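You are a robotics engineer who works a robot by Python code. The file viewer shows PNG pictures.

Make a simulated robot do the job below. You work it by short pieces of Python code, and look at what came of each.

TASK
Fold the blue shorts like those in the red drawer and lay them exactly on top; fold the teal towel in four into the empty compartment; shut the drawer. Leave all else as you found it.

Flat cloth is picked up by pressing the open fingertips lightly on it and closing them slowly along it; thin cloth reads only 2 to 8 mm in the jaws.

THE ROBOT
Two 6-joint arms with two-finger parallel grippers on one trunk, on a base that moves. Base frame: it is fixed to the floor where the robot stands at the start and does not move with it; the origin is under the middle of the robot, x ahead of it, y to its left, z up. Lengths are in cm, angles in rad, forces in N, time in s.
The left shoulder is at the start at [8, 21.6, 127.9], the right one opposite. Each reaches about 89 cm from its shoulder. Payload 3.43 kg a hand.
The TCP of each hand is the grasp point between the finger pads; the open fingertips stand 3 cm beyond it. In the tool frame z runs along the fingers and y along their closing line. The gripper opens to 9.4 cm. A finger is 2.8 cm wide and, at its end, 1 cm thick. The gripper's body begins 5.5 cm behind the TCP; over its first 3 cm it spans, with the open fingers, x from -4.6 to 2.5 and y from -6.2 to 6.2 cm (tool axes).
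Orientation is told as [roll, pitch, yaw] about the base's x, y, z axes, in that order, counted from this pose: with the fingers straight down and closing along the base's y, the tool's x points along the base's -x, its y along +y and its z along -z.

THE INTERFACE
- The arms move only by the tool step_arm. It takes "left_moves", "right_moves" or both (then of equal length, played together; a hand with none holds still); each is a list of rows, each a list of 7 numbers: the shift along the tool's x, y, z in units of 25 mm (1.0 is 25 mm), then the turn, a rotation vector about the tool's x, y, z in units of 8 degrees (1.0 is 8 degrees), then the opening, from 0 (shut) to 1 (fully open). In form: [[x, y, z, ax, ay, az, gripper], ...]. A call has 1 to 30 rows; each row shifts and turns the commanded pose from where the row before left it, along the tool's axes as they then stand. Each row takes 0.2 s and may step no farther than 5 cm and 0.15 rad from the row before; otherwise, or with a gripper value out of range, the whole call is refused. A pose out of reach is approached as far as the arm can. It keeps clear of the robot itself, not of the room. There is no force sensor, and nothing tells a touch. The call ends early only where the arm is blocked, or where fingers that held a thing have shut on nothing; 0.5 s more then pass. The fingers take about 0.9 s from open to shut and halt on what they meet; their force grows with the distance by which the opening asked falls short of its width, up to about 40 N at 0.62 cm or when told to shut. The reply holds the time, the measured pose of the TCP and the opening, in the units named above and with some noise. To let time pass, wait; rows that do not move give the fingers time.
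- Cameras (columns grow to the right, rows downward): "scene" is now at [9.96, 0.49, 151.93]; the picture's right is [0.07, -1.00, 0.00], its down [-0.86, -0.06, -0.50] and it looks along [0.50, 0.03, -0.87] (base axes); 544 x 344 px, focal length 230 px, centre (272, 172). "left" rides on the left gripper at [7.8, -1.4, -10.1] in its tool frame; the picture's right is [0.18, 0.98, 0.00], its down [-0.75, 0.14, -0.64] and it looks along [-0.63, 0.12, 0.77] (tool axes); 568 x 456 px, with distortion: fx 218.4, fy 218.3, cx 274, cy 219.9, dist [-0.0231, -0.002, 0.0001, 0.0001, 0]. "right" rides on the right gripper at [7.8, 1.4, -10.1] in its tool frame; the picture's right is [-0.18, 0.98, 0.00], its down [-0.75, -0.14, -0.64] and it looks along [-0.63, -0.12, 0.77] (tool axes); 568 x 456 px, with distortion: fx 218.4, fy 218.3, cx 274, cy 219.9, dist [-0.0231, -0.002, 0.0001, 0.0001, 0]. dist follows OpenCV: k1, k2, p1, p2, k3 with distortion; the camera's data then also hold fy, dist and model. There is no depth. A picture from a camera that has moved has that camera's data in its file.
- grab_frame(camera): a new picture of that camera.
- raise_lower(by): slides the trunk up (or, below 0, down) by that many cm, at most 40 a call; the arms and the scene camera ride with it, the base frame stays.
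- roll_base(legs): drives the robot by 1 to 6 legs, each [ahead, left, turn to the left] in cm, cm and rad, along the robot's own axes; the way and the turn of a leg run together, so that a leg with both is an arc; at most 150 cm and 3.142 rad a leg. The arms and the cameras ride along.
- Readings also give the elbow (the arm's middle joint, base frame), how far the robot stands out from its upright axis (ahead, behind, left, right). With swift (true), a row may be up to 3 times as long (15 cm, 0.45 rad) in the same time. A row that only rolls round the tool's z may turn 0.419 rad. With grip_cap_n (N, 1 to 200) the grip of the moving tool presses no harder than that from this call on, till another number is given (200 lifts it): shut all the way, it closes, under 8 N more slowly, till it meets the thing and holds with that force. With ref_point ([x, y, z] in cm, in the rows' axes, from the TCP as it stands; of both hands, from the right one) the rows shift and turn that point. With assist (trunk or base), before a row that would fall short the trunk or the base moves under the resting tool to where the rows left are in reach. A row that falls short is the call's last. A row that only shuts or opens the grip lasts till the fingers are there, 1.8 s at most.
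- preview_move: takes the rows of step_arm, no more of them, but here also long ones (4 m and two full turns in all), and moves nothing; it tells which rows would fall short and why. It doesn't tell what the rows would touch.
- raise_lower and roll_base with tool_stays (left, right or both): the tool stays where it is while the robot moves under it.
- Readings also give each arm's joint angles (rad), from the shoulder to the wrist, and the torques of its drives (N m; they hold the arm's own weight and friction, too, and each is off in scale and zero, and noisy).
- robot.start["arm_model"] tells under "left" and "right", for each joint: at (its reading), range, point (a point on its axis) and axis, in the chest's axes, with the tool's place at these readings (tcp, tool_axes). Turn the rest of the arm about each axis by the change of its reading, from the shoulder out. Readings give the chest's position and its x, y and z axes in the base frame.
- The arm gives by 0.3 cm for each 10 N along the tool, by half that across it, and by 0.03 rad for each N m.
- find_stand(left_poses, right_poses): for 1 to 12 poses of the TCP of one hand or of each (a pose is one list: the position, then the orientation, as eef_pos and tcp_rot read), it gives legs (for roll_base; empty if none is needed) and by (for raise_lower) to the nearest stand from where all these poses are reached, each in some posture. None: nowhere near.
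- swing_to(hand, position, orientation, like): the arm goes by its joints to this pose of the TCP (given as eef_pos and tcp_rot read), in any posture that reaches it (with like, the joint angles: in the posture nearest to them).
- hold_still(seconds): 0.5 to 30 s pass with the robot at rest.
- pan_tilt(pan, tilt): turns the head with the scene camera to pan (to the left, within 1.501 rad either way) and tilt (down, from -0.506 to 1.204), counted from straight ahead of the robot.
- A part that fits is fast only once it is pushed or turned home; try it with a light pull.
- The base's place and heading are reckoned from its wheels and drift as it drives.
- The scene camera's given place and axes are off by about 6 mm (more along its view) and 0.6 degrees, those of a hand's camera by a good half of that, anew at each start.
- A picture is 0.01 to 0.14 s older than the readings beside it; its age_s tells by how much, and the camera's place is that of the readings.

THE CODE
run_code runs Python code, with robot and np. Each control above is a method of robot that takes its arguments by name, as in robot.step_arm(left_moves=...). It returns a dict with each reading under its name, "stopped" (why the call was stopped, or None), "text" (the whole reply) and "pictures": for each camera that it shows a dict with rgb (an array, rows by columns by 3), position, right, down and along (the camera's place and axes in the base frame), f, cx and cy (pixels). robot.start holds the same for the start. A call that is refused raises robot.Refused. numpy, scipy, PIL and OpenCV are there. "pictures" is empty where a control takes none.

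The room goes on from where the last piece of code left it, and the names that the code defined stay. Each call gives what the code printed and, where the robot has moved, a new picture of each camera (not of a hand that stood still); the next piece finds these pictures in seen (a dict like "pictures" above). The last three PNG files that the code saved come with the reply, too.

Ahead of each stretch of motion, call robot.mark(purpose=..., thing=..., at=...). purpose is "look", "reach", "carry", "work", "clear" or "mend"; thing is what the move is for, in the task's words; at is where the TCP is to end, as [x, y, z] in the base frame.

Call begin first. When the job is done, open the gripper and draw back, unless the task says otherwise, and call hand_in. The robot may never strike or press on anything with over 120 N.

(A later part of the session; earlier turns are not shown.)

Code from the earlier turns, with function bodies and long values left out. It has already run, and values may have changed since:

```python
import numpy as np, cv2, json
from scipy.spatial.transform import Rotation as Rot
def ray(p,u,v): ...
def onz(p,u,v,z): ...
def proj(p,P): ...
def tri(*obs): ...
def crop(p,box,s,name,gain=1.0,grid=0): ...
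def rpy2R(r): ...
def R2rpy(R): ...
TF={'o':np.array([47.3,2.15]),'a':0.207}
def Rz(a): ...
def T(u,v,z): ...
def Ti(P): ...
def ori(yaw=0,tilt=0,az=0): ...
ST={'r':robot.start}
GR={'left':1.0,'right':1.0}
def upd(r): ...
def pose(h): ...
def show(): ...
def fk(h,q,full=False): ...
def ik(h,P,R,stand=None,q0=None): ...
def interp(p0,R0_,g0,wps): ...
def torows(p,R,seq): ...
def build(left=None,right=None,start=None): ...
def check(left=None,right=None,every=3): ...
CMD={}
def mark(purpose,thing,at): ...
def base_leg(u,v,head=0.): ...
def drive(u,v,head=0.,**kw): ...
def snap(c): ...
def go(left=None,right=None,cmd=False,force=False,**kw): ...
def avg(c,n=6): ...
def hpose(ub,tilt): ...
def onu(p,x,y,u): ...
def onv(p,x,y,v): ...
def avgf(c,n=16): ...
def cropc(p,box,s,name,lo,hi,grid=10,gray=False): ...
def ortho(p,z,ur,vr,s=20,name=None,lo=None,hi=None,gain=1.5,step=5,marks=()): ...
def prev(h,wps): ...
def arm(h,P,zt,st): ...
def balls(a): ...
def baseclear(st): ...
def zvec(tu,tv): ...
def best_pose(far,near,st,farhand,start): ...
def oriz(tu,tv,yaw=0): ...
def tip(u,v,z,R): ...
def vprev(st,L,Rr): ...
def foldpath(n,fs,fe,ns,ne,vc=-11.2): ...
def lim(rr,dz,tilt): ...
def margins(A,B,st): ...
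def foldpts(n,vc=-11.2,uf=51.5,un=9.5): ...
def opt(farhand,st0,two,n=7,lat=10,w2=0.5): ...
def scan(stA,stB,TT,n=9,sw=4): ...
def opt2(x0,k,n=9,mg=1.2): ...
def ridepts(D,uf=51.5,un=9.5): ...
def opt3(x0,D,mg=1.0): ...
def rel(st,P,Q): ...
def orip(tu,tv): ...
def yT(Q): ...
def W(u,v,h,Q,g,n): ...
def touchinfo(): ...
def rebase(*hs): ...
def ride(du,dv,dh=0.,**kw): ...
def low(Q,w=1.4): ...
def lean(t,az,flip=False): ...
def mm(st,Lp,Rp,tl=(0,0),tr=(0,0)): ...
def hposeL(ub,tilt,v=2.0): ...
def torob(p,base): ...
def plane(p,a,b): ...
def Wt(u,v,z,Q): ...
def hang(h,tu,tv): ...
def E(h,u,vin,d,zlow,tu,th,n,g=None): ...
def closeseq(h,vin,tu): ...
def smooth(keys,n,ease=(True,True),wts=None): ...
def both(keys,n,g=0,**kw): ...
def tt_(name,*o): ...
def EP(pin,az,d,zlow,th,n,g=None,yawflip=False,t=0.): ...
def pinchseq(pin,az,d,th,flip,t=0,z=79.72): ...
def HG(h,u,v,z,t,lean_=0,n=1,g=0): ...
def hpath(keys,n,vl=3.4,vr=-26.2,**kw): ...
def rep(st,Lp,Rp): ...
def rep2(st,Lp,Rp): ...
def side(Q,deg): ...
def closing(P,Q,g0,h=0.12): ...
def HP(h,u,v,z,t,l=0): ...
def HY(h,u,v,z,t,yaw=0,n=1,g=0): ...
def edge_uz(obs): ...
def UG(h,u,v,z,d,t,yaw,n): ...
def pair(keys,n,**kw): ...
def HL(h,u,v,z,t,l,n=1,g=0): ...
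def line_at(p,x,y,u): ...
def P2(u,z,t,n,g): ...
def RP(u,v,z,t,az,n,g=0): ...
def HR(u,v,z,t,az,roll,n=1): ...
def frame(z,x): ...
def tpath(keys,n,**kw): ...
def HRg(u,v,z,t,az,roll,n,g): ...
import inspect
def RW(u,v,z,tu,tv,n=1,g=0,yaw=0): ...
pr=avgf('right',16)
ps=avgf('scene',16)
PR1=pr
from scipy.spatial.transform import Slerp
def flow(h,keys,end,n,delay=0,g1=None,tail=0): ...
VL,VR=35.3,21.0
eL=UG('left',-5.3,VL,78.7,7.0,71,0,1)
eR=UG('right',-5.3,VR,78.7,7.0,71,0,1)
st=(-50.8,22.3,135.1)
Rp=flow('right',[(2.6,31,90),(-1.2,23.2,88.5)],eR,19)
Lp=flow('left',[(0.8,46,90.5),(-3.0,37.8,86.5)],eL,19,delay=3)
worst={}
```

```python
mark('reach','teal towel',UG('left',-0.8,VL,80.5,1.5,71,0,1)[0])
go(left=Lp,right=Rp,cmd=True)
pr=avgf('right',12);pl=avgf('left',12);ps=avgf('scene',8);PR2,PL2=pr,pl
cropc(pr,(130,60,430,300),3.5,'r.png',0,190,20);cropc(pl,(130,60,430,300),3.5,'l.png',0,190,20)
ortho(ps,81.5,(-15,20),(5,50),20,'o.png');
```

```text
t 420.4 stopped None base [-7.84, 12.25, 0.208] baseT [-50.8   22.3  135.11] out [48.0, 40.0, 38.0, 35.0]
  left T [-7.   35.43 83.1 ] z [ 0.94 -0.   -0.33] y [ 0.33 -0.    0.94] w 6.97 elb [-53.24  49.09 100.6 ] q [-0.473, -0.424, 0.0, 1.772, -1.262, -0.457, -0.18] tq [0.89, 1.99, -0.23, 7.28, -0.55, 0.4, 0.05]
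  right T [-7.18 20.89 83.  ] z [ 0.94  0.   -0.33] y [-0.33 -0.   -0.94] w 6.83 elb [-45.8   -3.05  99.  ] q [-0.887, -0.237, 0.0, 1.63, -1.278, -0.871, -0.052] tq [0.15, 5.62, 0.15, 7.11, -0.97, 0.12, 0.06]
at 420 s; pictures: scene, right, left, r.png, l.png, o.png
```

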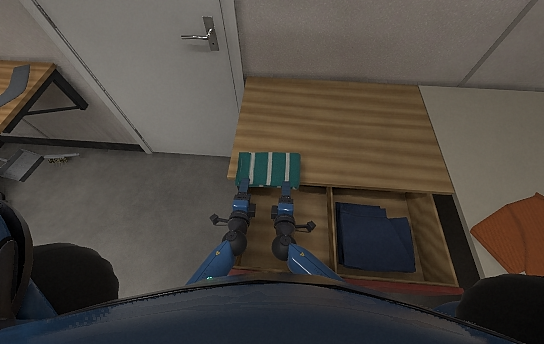

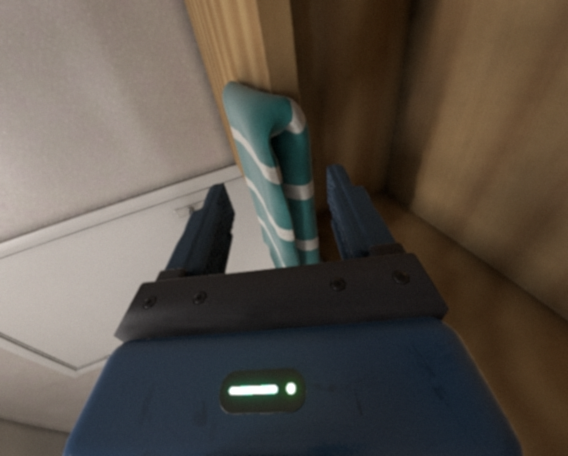

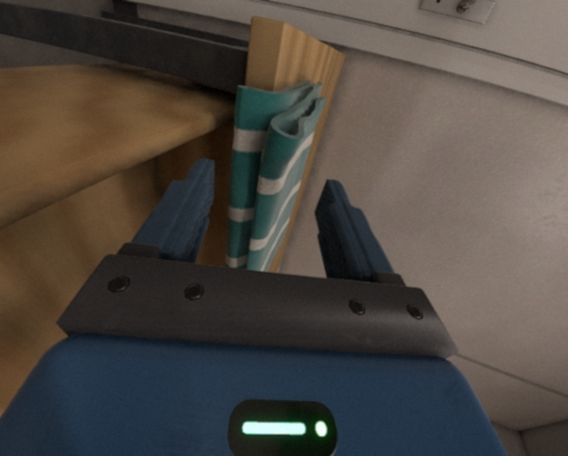

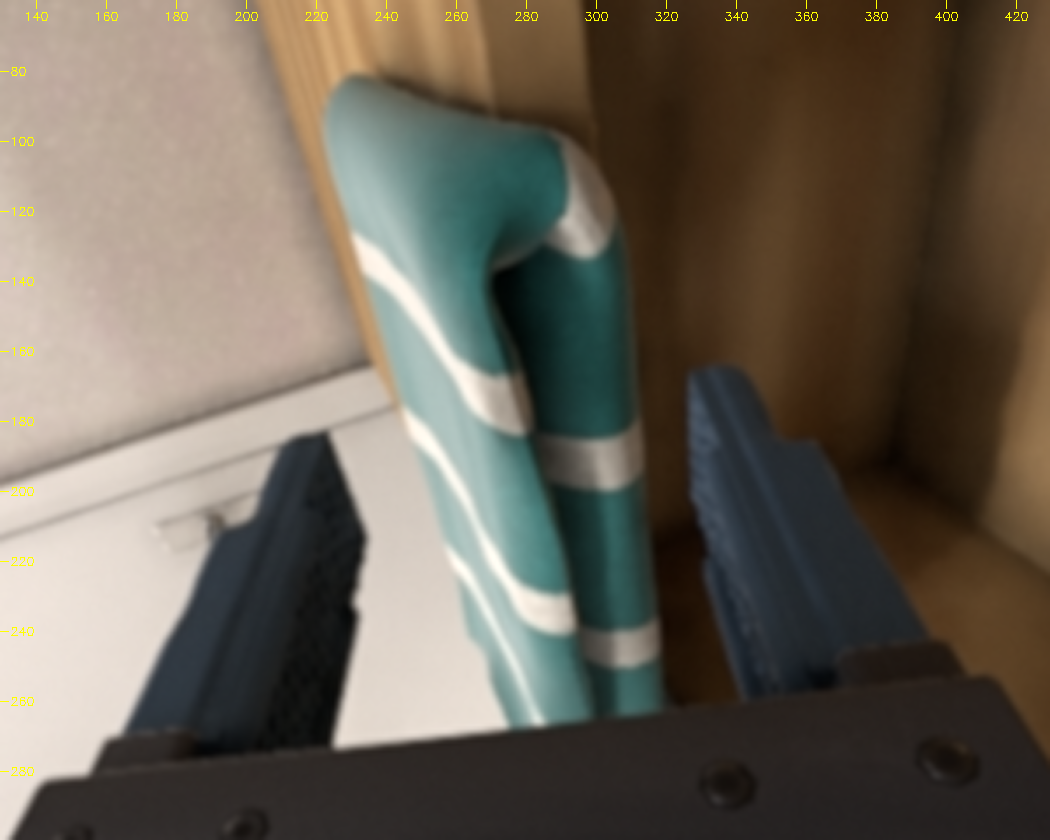

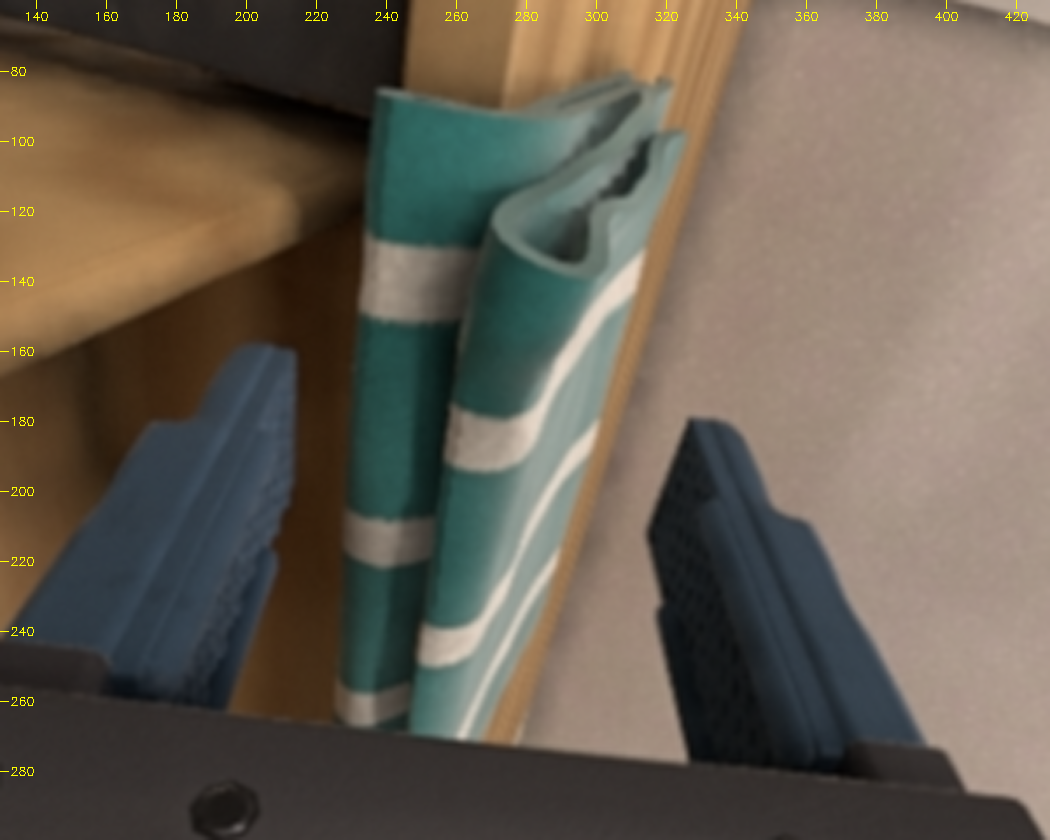

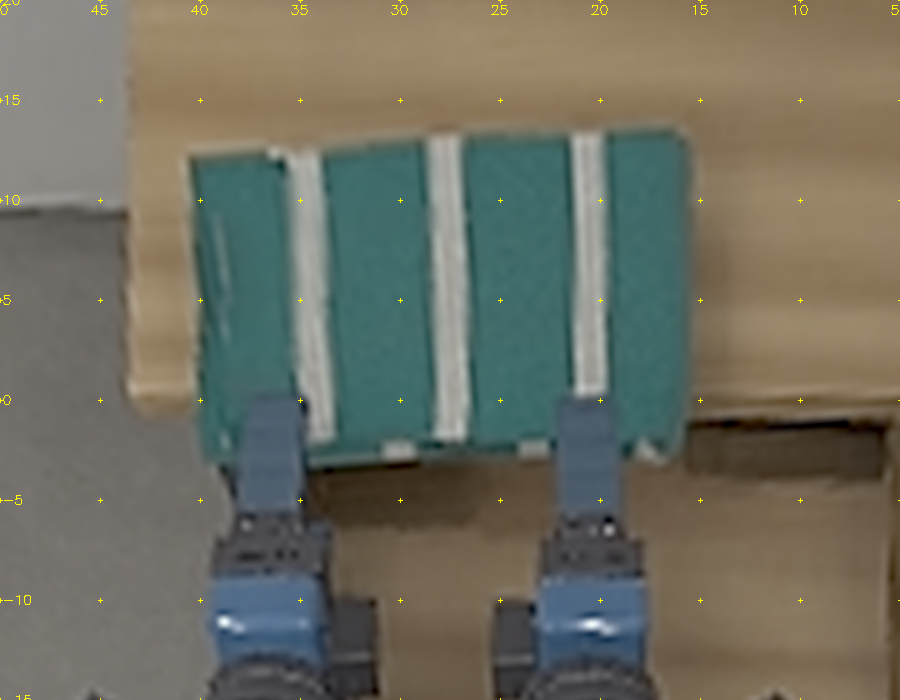

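```python
def onv(p,x,y,v):
    o,d=ray(p,x,y);o2=Ti(o);d2=Rz(-TF['a'])@d;return (o2+d2*(v-o2[1])/d2[1]).round(2)
print('cam R',Ti(pr['position']),'cam L',Ti(pl['position']))
print('R table top edge',Ti(onz(pr,269,70,80)),'bottom',Ti(onz(pr,297,70,77.4)))
print('L table top edge',Ti(onz(pl,275.5,70,80)),'bottom',Ti(onz(pl,246,70,77.4)))
# stripe-edge profiles: lower tube stripe (v~30.3) and upper tube stripe (v~27.4)
print('tri lower',[ (Ti(a[0]),a[1]) for a in [tri((pr,307,240.5),(pl,241,221)),tri((pr,307,250),(pl,241,208))]])
print('tri upper',[ (Ti(a[0]),a[1]) for a in [tri((pr,287,229),(pl,257,250)),tri((pr,287,240),(pl,257,239))]])
for nm,p,pts,v in [('R lower',pr,[(284,185),(295,185.5),(305,184.5),(313,181)],22.5),('R upper',pr,[(231,126),(245,143),(259,161),(268,166),(279,167)],19.7),
                   ('L lower',pl,[(233,147),(240,151),(252,152),(263,151)],36.0),('L upper',pl,[(257,190),(264,194),(275,194),(283,189),(288,178),(298,161),(311,143)],33.6)]:
    print(nm,[onv(p,x,y,v)[[0,2]].tolist() for x,y in pts])
```

```text
cam R [-17.16  12.95  85.02] cam L [-16.98  43.19  85.05]
R table top edge [-1.   14.46 80.  ] bottom [ 0.55 15.04 77.4 ]
L table top edge [-1.45 41.68 80.  ] bottom [-0.08 41.1  77.4 ]
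tri lower [(array([-2.38, 29.45, 79.33]), [0.05, 0.05]), (array([-2.34, 30.96, 79.31]), [0.18, 0.18])]
tri upper [(array([-2.6 , 26.68, 81.36]), [0.06, 0.06]), (array([-2.55, 28.16, 81.34]), [0.14, 0.14])]
R lower [[-1.91, 80.63], [-2.54, 79.9], [-2.89, 79.16], [-2.79, 78.39]]
R upper [[9.15, 82.37], [2.44, 82.27], [-2.12, 82.26], [-3.36, 81.95], [-4.02, 81.36]]
L lower [[-1.72, 77.62], [-2.01, 78.37], [-1.51, 79.18], [-0.69, 79.79]]
L upper [[-2.74, 80.47], [-2.94, 81.16], [-2.41, 81.92], [-1.29, 82.26], [0.81, 82.09], [5.08, 81.97], [11.75, 82.06]]
at 420 s; pictures: none, as the robot has not moved
```

```python
def plane_uz(p,x,y):
    o,d=ray(p,x,y);o2=Ti(o);d2=Rz(-TF['a'])@d;return o2,d2
def cross_uz(a,b):
    (o1,d1),(o2,d2)=a,b;A=np.array([[d1[0],-d2[0]],[d1[2],-d2[2]]]);t=np.linalg.solve(A,(o2-o1)[[0,2]]);return (o1+d1*t[0]).round(2),(o2+d2*t[1]).round(2)
print('top edge R1xR2',cross_uz(plane_uz(PR1,275,90.5),plane_uz(PR2,269,70)))
print('top edge R1xL2',cross_uz(plane_uz(PR1,275,90.5),plane_uz(PL2,275.5,70)))
print('bot edge R1xR2',cross_uz(plane_uz(PR1,275,75),plane_uz(PR2,297,70)))
print('bot edge R1xL2',cross_uz(plane_uz(PR1,275,75),plane_uz(PL2,246,70)))
print('lower tube sil R1xL2',cross_uz(plane_uz(PR1,210,53),plane_uz(PL2,234,135)),cross_uz(plane_uz(PR1,132,78),plane_uz(PL2,228.5,212)))
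print('corner lower tube',[(Ti(a[0]),a[1]) for a in [tri((PR1,252,46),(PL2,238,85))]])
print('table corner',[(Ti(a[0]),a[1]) for a in [tri((PR1,306,84),(PL2,281,21)),tri((PR1,304,70),(PL2,252,15))]])
for x,y in [(0,68),(100,66),(200,88),(0,190),(100,152),(200,112),(0,228),(100,180),(200,137)]: print((x,y),Ti(onz(PL2,x,y,76.5)))
cropc(PL2,(0,0,360,270),3,'l.png',0,150,20)
```

```text
top edge R1xR2 (array([ 1.58, 41.37, 79.2 ]), array([ 1.58, 14.7 , 79.2 ]))
top edge R1xL2 (array([ 1.71, 41.34, 78.97]), array([ 1.71, 41.37, 78.97]))
bot edge R1xR2 (array([ 1.49, 41.4 , 76.99]), array([ 1.49, 15.15, 76.99]))
bot edge R1xL2 (array([ 1.69, 41.36, 76.6 ]), array([ 1.69, 40.88, 76.6 ]))
lower tube sil R1xL2 (array([-1.45, 36.71, 77.5 ]), array([-1.45, 36.85, 77.5 ])) (array([-1.01, 29.03, 77.27]), array([-1.01, 28.7 , 77.27]))
corner lower tube [(array([-1.2 , 40.18, 77.42]), [0.08, 0.08])]
table corner [(array([ 1.78, 44.08, 78.78]), [0.12, 0.12]), (array([ 1.75, 44.07, 76.64]), [0.12, 0.12])]
(0, 68) [-13.12  41.52  76.5 ]
(100, 66) [-10.31  41.42  76.5 ]
(200, 88) [-4.33 40.15 76.5 ]
(0, 190) [-14.49  38.54  76.5 ]
(100, 152) [-11.24  38.55  76.5 ]
(200, 112) [-4.39 38.81 76.5 ]
(0, 228) [-15.02  37.45  76.5 ]
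(100, 180) [-11.62  37.44  76.5 ]
(200, 137) [-4.46 37.24 76.5 ]
at 420 s; pictures: l.png
```

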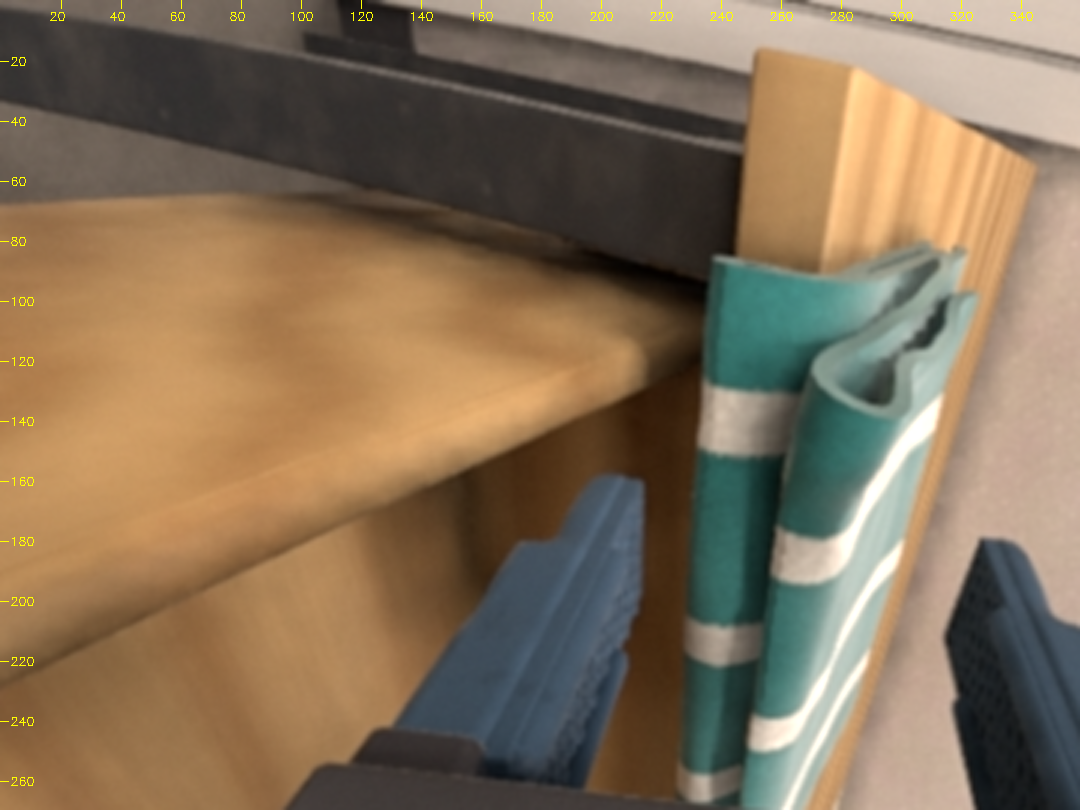

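```python
for h,p,obs in (('left',PL2,[(214,160),(326.5,180)]),('right',PR2,[(223,183.5),(327,165.5)])):
    P,R=pose(h);w=ST['r'][h+'_gripper_width']
    for s,(x,y) in zip((-1,1),obs):
        X=P+R@np.array([1.4,s*w/2,3.0]);o,d=ray(p,x,y);o_=R.T@(o-P);d_=R.T@d
        print(h,s,'proj',proj(p,X[None]).round(1),'obs',x,y,'on z=3:',(o_+d_*(3-o_[2])/d_[2]).round(2),'w/2',w/2)
print('far corner bottom layer',[(Ti(a[0]),a[1]) for a in [tri((PR1,282,189),(PL2,321,83)),tri((PR1,271,191),(PL2,325,98))]])
for z in (80,79.5,79): print(z,'L table side edge',Ti(onz(PL2,344,53,z)),Ti(onz(PL2,285,23,z)),'R1',Ti(onz(PR1,309,150,z)),Ti(onz(PR1,307,90,z)))
```

```text
left -1 proj [[224.3 157.7]] obs 214 160 on z=3: [ 1.12 -4.12  3.  ] w/2 3.485
left 1 proj [[329.2 175.9]] obs 326.5 180 on z=3: [1.07 3.41 3.  ] w/2 3.485
right -1 proj [[221.5 177.7]] obs 223 183.5 on z=3: [ 0.95 -3.46  3.  ] w/2 3.415
right 1 proj [[323.6 160.4]] obs 327 165.5 on z=3: [1.01 3.62 3.  ] w/2 3.415
far corner bottom layer [(array([12.62, 40.16, 81.1 ]), [0.06, 0.06]), (array([11.33, 39.02, 82.17]), [0.03, 0.03])]
80 L table side edge [44.13 43.6  80.  ] [-1.11 44.   80.  ] R1 [ 7.97 43.74 80.  ] [ 1.57 43.96 80.  ]
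79.5 L table side edge [50.18 43.64 79.5 ] [ 0.46 44.08 79.5 ] R1 [ 8.45 43.76 79.5 ] [ 1.87 43.98 79.5 ]
79 L table side edge [56.23 43.68 79.  ] [ 2.03 44.16 79.  ] R1 [ 8.94 43.77 79.  ] [ 2.18 44.   79.  ]
at 420 s; pictures: none, as the robot has not moved
```

```python
VL,VR=34.7,20.5
K=[(-5.0,78.0,7.4),(-4.3,77.3,7.8),(-3.1,76.95,8),(-1.7,76.9,8),(-0.4,77.05,8),(0.3,77.7,7.5),(0.5,78.5,6.5),(0.5,79.2,5.4),(0.5,79.7,4.3),(0.5,80.0,3.2),(0.5,80.15,2.2),(0.5,80.25,1.5),(0.5,80.3,1.4)]
def gs(h,v0,v1):
    out=[]
    for i,(u,z,d) in enumerate(K):
        v=v0+(v1-v0)*min(1,(i+1)/3);P,Q,g,n=UG(h,u,v,z,d,71,0,1)
        dn=K[min(i+1,len(K)-1)][2];out.append((P,Q,0 if dn<2 else dn/9.4,1))
    return out
Lp=gs('left',35.3,VL);Rp=gs('right',21.0,VR)
mark('reach','teal towel',Lp[-1][0])
go(left=Lp,right=Rp,cmd=True);touchinfo()
pr=avgf('right',12);pl=avgf('left',12);ps=avgf('scene',8)
cropc(pr,(130,20,430,280),3.5,'r.png',0,190,20);cropc(pl,(130,20,430,280),3.5,'l.png',0,190,20)
ortho(ps,81.5,(-15,20),(5,50),20,'o.png');
```

```text
t 423.6 stopped None base [-7.84, 12.25, 0.208] baseT [-50.83  22.27 135.11] out [52.0, 40.0, 38.0, 35.0]
  left T [-2.1  34.83 82.02] z [ 0.95  0.   -0.32] y [ 0.32 -0.    0.95] w 1.26 elb [-49.28  46.52  99.3 ] q [-0.407, -0.291, 0.0, 1.635, -1.258, -0.398, -0.206] tq [0.32, 3.06, -0.52, 7.18, -0.27, 0.0, -0.04]
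  right T [-2.27 20.42 82.01] z [ 0.95 -0.   -0.33] y [-0.33 -0.   -0.95] w 1.32 elb [-43.79  -0.3   98.7 ] q [-0.745, -0.145, 0.0, 1.513, -1.3, -0.733, -0.065] tq [0.49, 6.56, 0.07, 6.94, -0.59, -0.14, -0.09]
    left lag [0.01 0.13 0.08] tip z 81.05 tq 3.06 7.18 0.0
    right lag [-0.16 -0.08  0.07] tip z 81.03 tq 6.56 6.94 -0.14
at 424 s; pictures: scene, right, left, r.png, l.png, o.png
```

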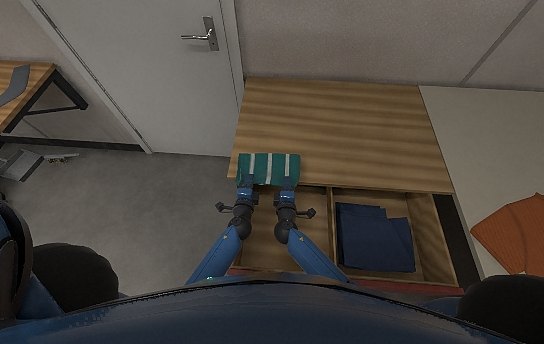

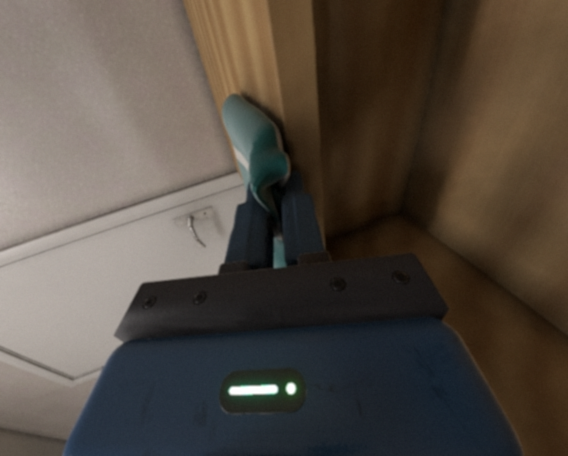

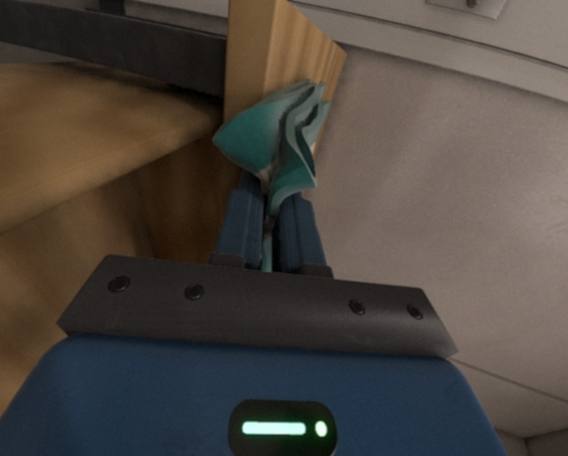

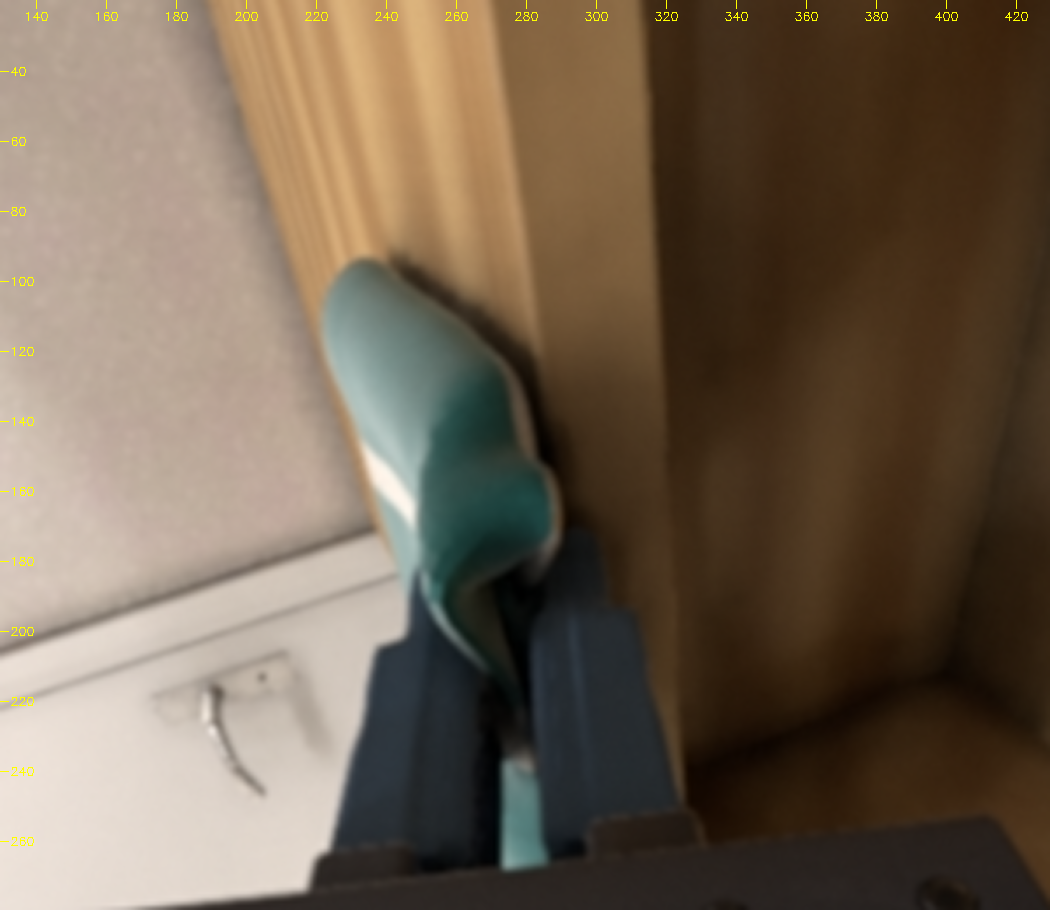

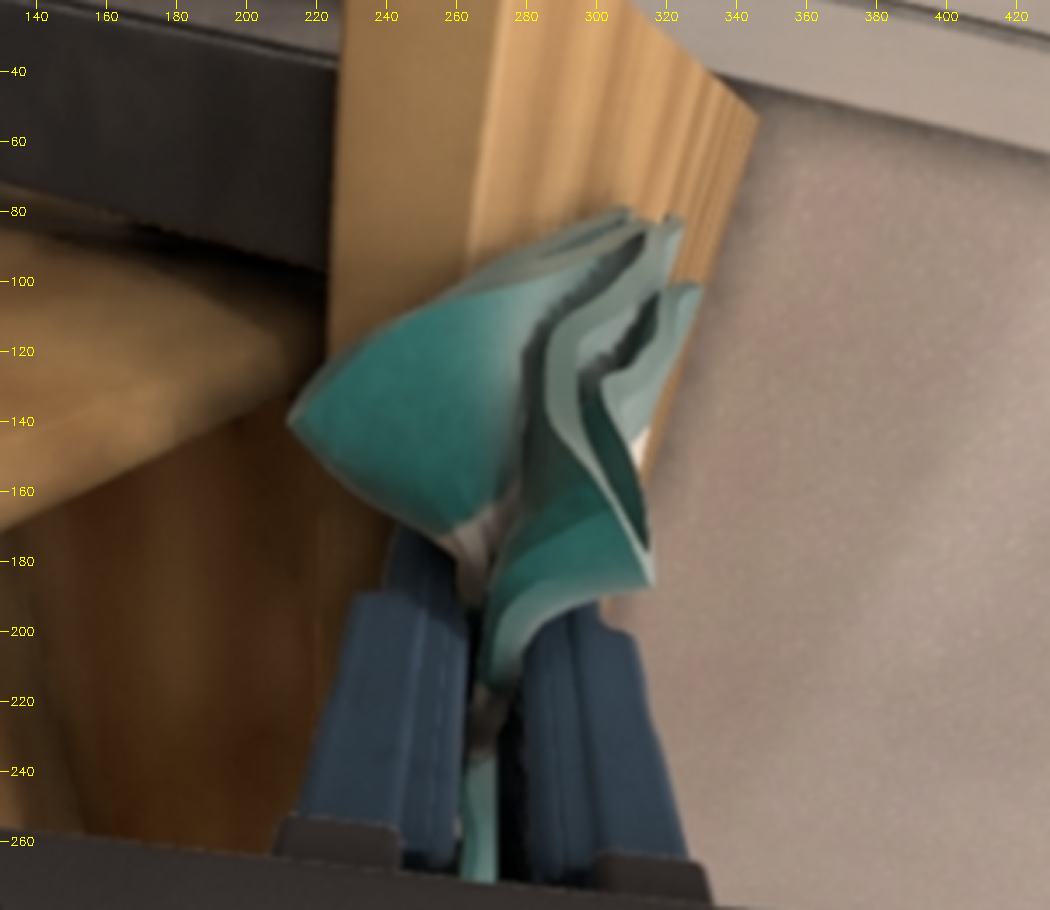

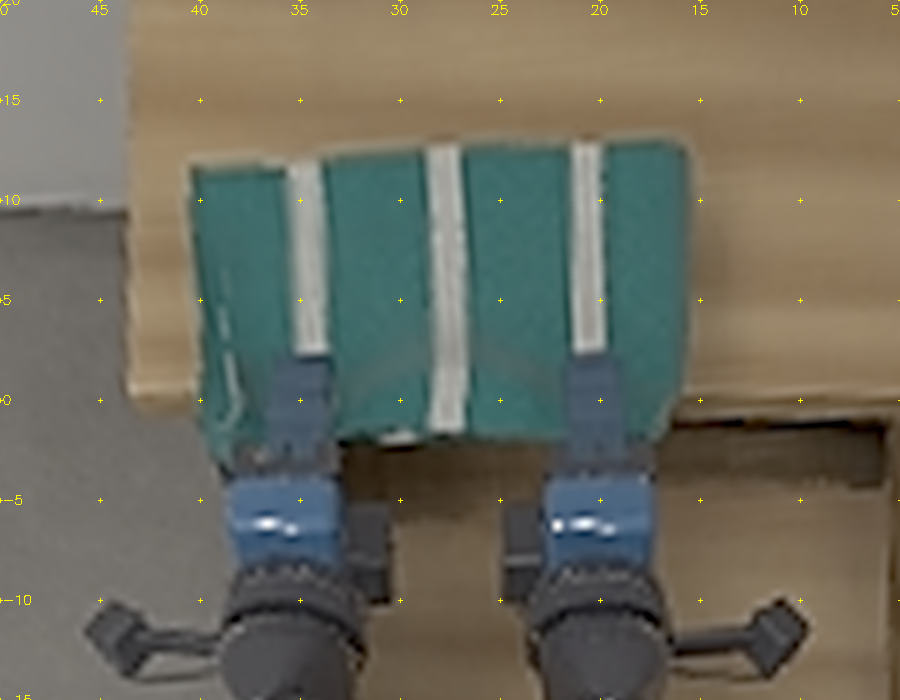

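```python
ps=avgf('scene',12)
ortho(ps,61.5,(-40,12),(-10,45),14,'o.png');ortho(ps,74.5,(-40,12),(-10,45),14,'o2.png');
print(Ti(ps['position']))
print('left wall',[ (z,Ti(onz(PL2,100,180,z))[1],Ti(onz(PL2,100,152,z))[1]) for z in (74,75,76,76.5)])
print('R cam: back wall/floor corner at left wall',[(z,Ti(onz(PR2,385,193,z))) for z in (61.5,)], 'tri',[(Ti(a[0]),a[1]) for a in [tri((PR2,385,193),(pr,401,214))]])
```

```text
[-40.9   22.82 159.16]
left wall [(74, np.float64(35.76074985287254), np.float64(37.186085285985875)), (75, np.float64(36.433352102976485), np.float64(37.729697904133864)), (76, np.float64(37.10595435308044), np.float64(38.27331052228186)), (76.5, np.float64(37.44225547813242), np.float64(38.545116831355855))]
R cam: back wall/floor corner at left wall [(61.5, array([ 6.46, 35.53, 61.5 ]))] tri [(array([ 7.67, 36.72, 60.44]), [0.13, 0.13])]
at 424 s; pictures: o.png, o2.png
```

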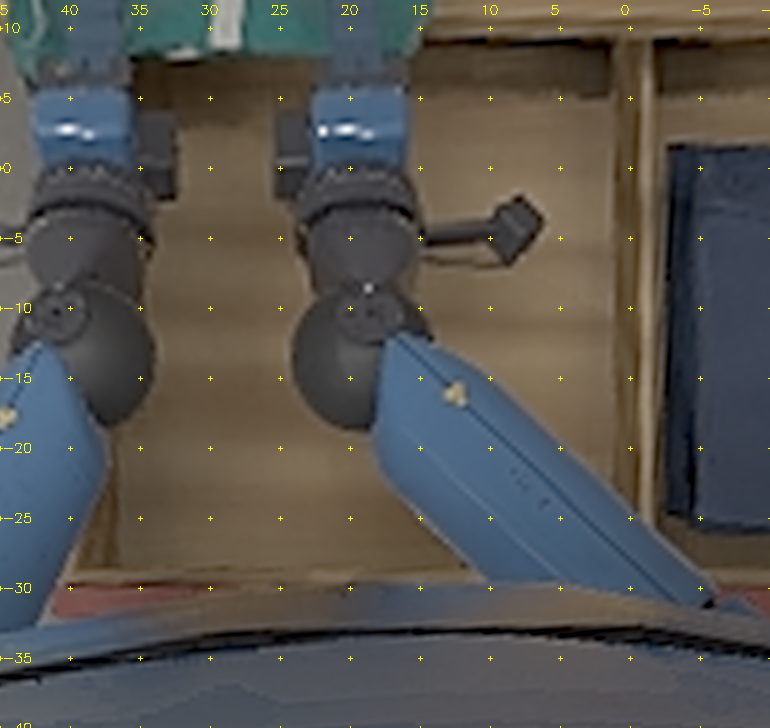

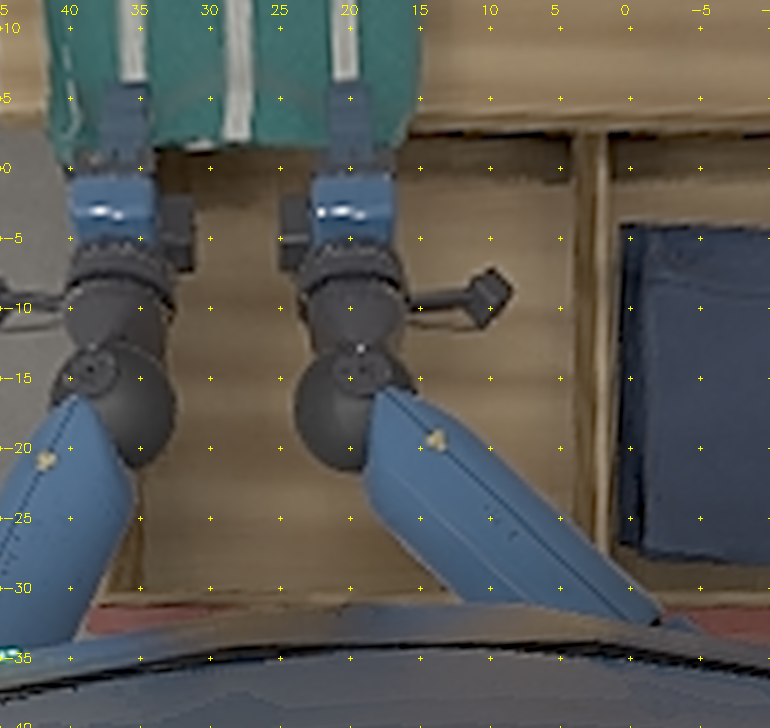

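```python
keys=[(0.73,80.96,71,VL,VR,0,0,0),(1.2,83.5,67,VL,VR,0,0,0),(2.6,88,57,VL,VR,0,0,0),(3.4,92,45,VL-0.3,VR-0.3,0,0,0),(2.2,94.5,35,VL-1.5,VR-1.5,0,0,0)]
Lp,Rp=pair(keys,13)
mark('carry','teal towel',HY('left',-13.2,VL-9.8,63.6,33)[0])
go(left=Lp,right=Rp,cmd=True)
pr=avgf('right',8);pl=avgf('left',8);ps=avgf('scene',8)
cropc(pr,(130,20,430,280),3.5,'r.png',0,190,20);cropc(pl,(130,20,430,280),3.5,'l.png',0,190,20)
cropc(ps,(200,110,350,230),6,'s.png',0,190,20)
```

```text
t 426.7 stopped None base [-7.84, 12.25, 0.208] baseT [-50.79  22.29 135.11] out [54.0, 40.0, 38.0, 35.0]
  left T [ 0.55 33.3  97.05] z [ 0.58 -0.   -0.81] y [ 0.81 -0.    0.58] w 1.26 elb [-38.2   42.36  99.  ] q [-0.33, 0.035, 0.0, 2.131, -0.187, -1.573, -1.307] tq [0.47, 8.4, -0.23, 6.84, -0.34, 0.67, 0.03]
  right T [ 0.38 18.93 96.95] z [ 0.57  0.   -0.82] y [-0.82 -0.   -0.57] w 1.29 elb [-36.14   4.52  99.5 ] q [-0.518, 0.108, 0.0, 2.042, -0.29, -1.604, -1.143] tq [0.39, 11.91, 0.22, 6.57, -0.45, 0.48, 0.01]
at 428 s; pictures: scene, right, left, r.png, l.png, s.png
```

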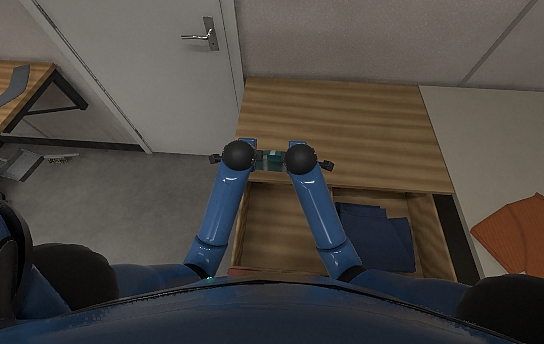

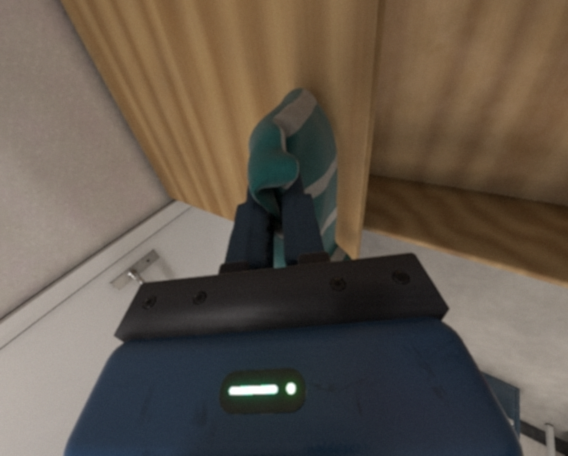

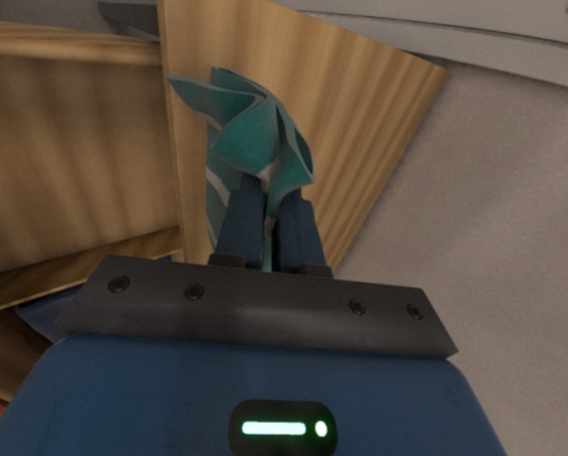

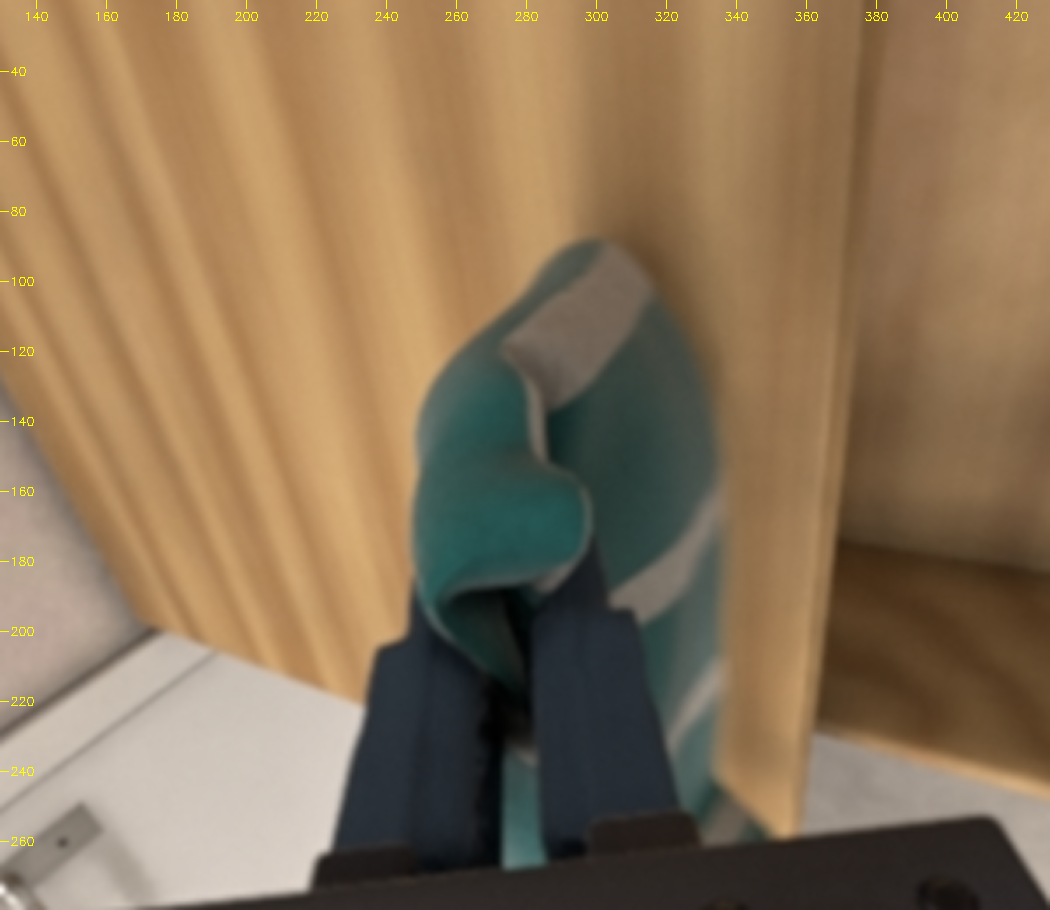

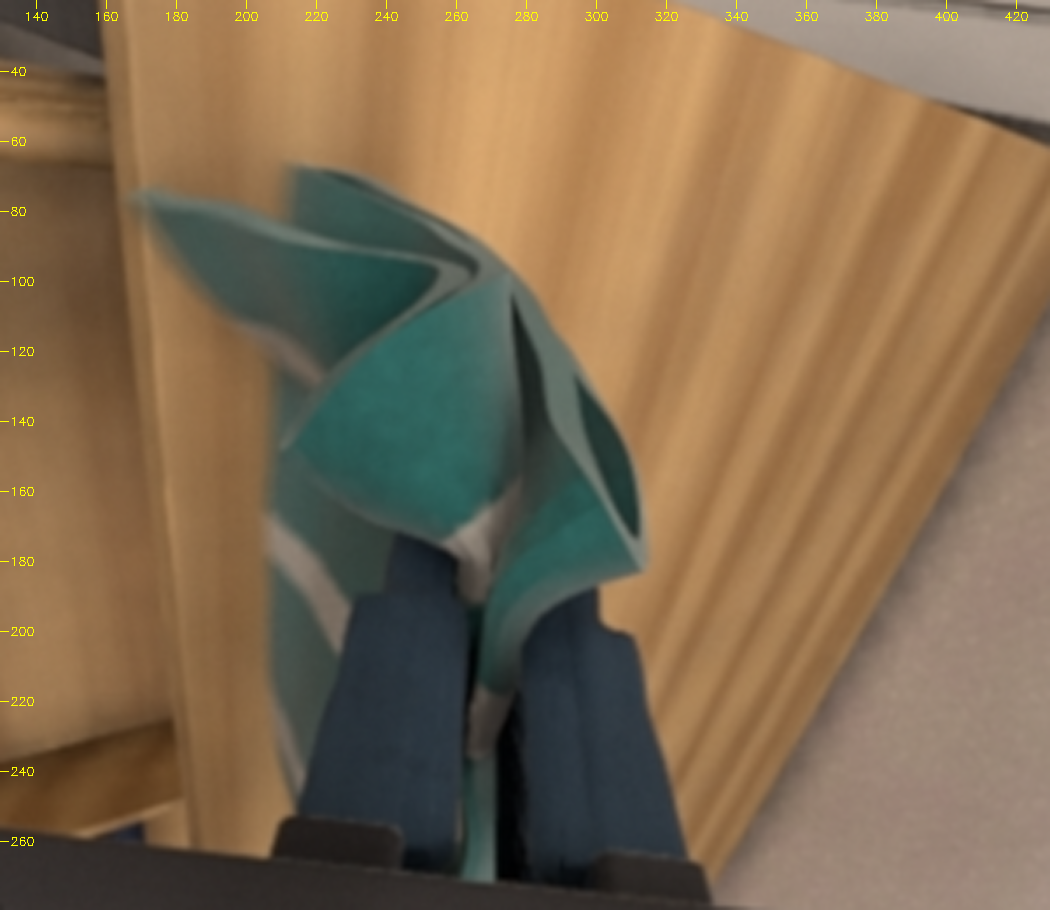

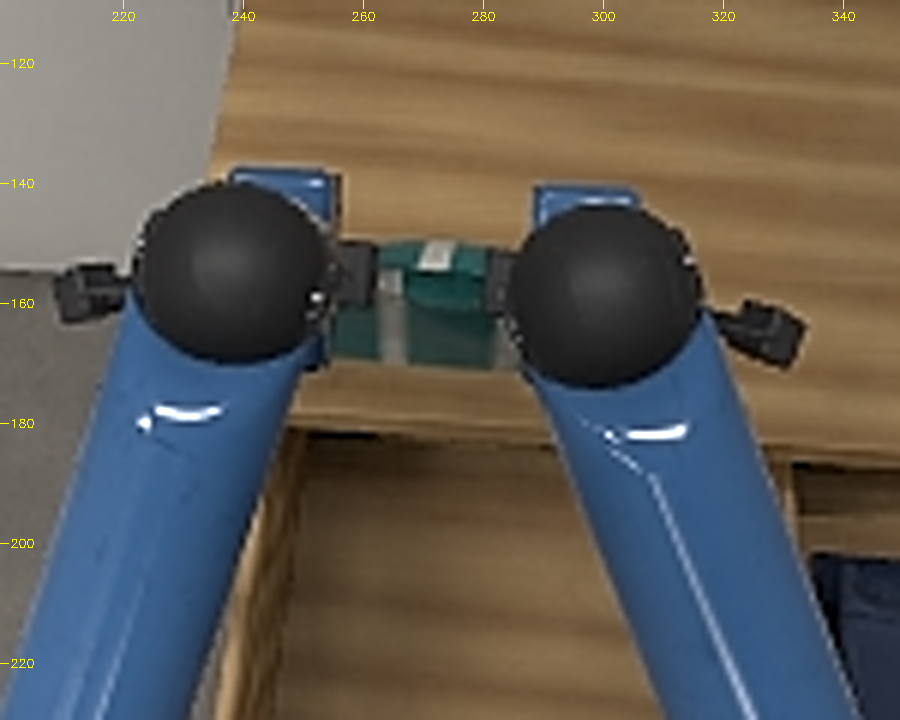

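```python
print('cams',Ti(pl['position']),Ti(pr['position']))
for nm,x,y in [('flared corner',168,76),('other corners',213,67),('kink',258,97),('near corner low',210,146),('near corner top',314,181)]:
    print(nm,[onv(pl,x,y,v).tolist() for v in (37.8,38.6)])
print('tri flare',[(Ti(a[0]),a[1]) for a in [tri((pl,168,76),(pr,353,262))]])
print('bottom edge',[(Ti(a[0]),a[1]) for a in [tri((pl,206,167),(pr,336,215)),tri((pl,207,215),(pr,336,165))]])
print('R fold bottom',[onv(pr,301,88,v).tolist() for v in (14.3,15)])
```

```text
cams [ -6.5   41.07 104.4 ] [ -6.55  11.05 104.44]
flared corner [[-1.72, 37.8, 85.64], [-2.89, 38.6, 90.22]]
other corners [[4.42, 37.8, 79.12], [1.75, 38.6, 85.3]]
kink [[2.89, 37.8, 90.28], [0.6, 38.6, 93.73]]
near corner low [[-3.52, 37.8, 97.31], [-4.25, 38.6, 99.04]]
near corner top [[-1.34, 37.8, 100.45], [-2.6, 38.6, 101.42]]
tri flare [(array([-0.91, 37.49, 83.99]), [0.38, 0.38])]
bottom edge [(array([ 1.8 , 29.39, 84.12]), [0.21, 0.21]), (array([ 1.89, 22.56, 83.93]), [0.19, 0.19])]
R fold bottom [[3.29, 14.3, 87.75], [5.41, 15.0, 84.15]]
at 428 s; pictures: none, as the robot has not moved
```

```python
s=-9.8
keys=[(2.2,94.5,35,VL-1.5,VR-1.5,0,0,0),(-2.2,94,34,VL-5.5,VR-5.5,0,0,0),(-4.6,90,34,VL-8.8,VR-8.8,0,0,0),(-4.4,82,36,VL+s,VR+s,0,0,0),(-2.6,73.6,38,VL+s,VR+s,0,0,0)]
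Lp,Rp=pair(keys,15)
print([Ti(p[0]+3*p[1][:,2]).round(1).tolist() for p in Lp])
go(left=Lp,right=Rp,cmd=True)
pr=avgf('right',8);pl=avgf('left',8);ps=avgf('scene',8)
cropc(pr,(130,20,430,280),3.5,'r.png',0,130,20);cropc(pl,(130,20,430,280),3.5,'l.png',0,130,20)
cropc(ps,(215,150,365,280),6,'s.png',0,170,20)
```

```text
[[1.6, 32.7, 94.5], [0.4, 31.7, 94.4], [-1.2, 30.2, 94.2], [-2.8, 28.4, 93.6], [-4.2, 26.6, 91.6], [-4.6, 25.8, 89.4], [-4.6, 25.4, 87.3], [-4.5, 25.1, 85.1], [-4.4, 24.9, 83.0], [-4.3, 24.9, 80.9], [-4.0, 24.9, 78.8], [-3.5, 24.9, 76.7], [-3.1, 24.9, 75.1], [-2.8, 24.9, 74.1], [-2.6, 24.9, 73.6]]
t 431.4 stopped None base [-7.84, 12.25, 0.208] baseT [-50.79  22.29 135.11] out [50.0, 40.0, 38.0, 35.0]
  left T [-4.44 25.02 75.99] z [ 0.61  0.   -0.79] y [ 0.79 -0.    0.61] w 1.26 elb [-42.27  43.42  98.7 ] q [-0.635, -0.08, 0.0, 1.562, -0.452, -0.974, -0.782] tq [0.62, 6.25, -0.15, 7.52, -0.49, 0.44, -0.06]
  right T [-4.57 10.61 76.03] z [ 0.61  0.   -0.79] y [-0.79 -0.   -0.61] w 1.29 elb [-46.3   -0.59  98.9 ] q [-0.36, -0.208, 0.0, 1.688, -0.286, -0.876, -1.094] tq [0.59, 6.36, 0.07, 7.06, -0.38, 0.59, -0.04]
at 432 s; pictures: scene, right, left, r.png, l.png, s.png
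```

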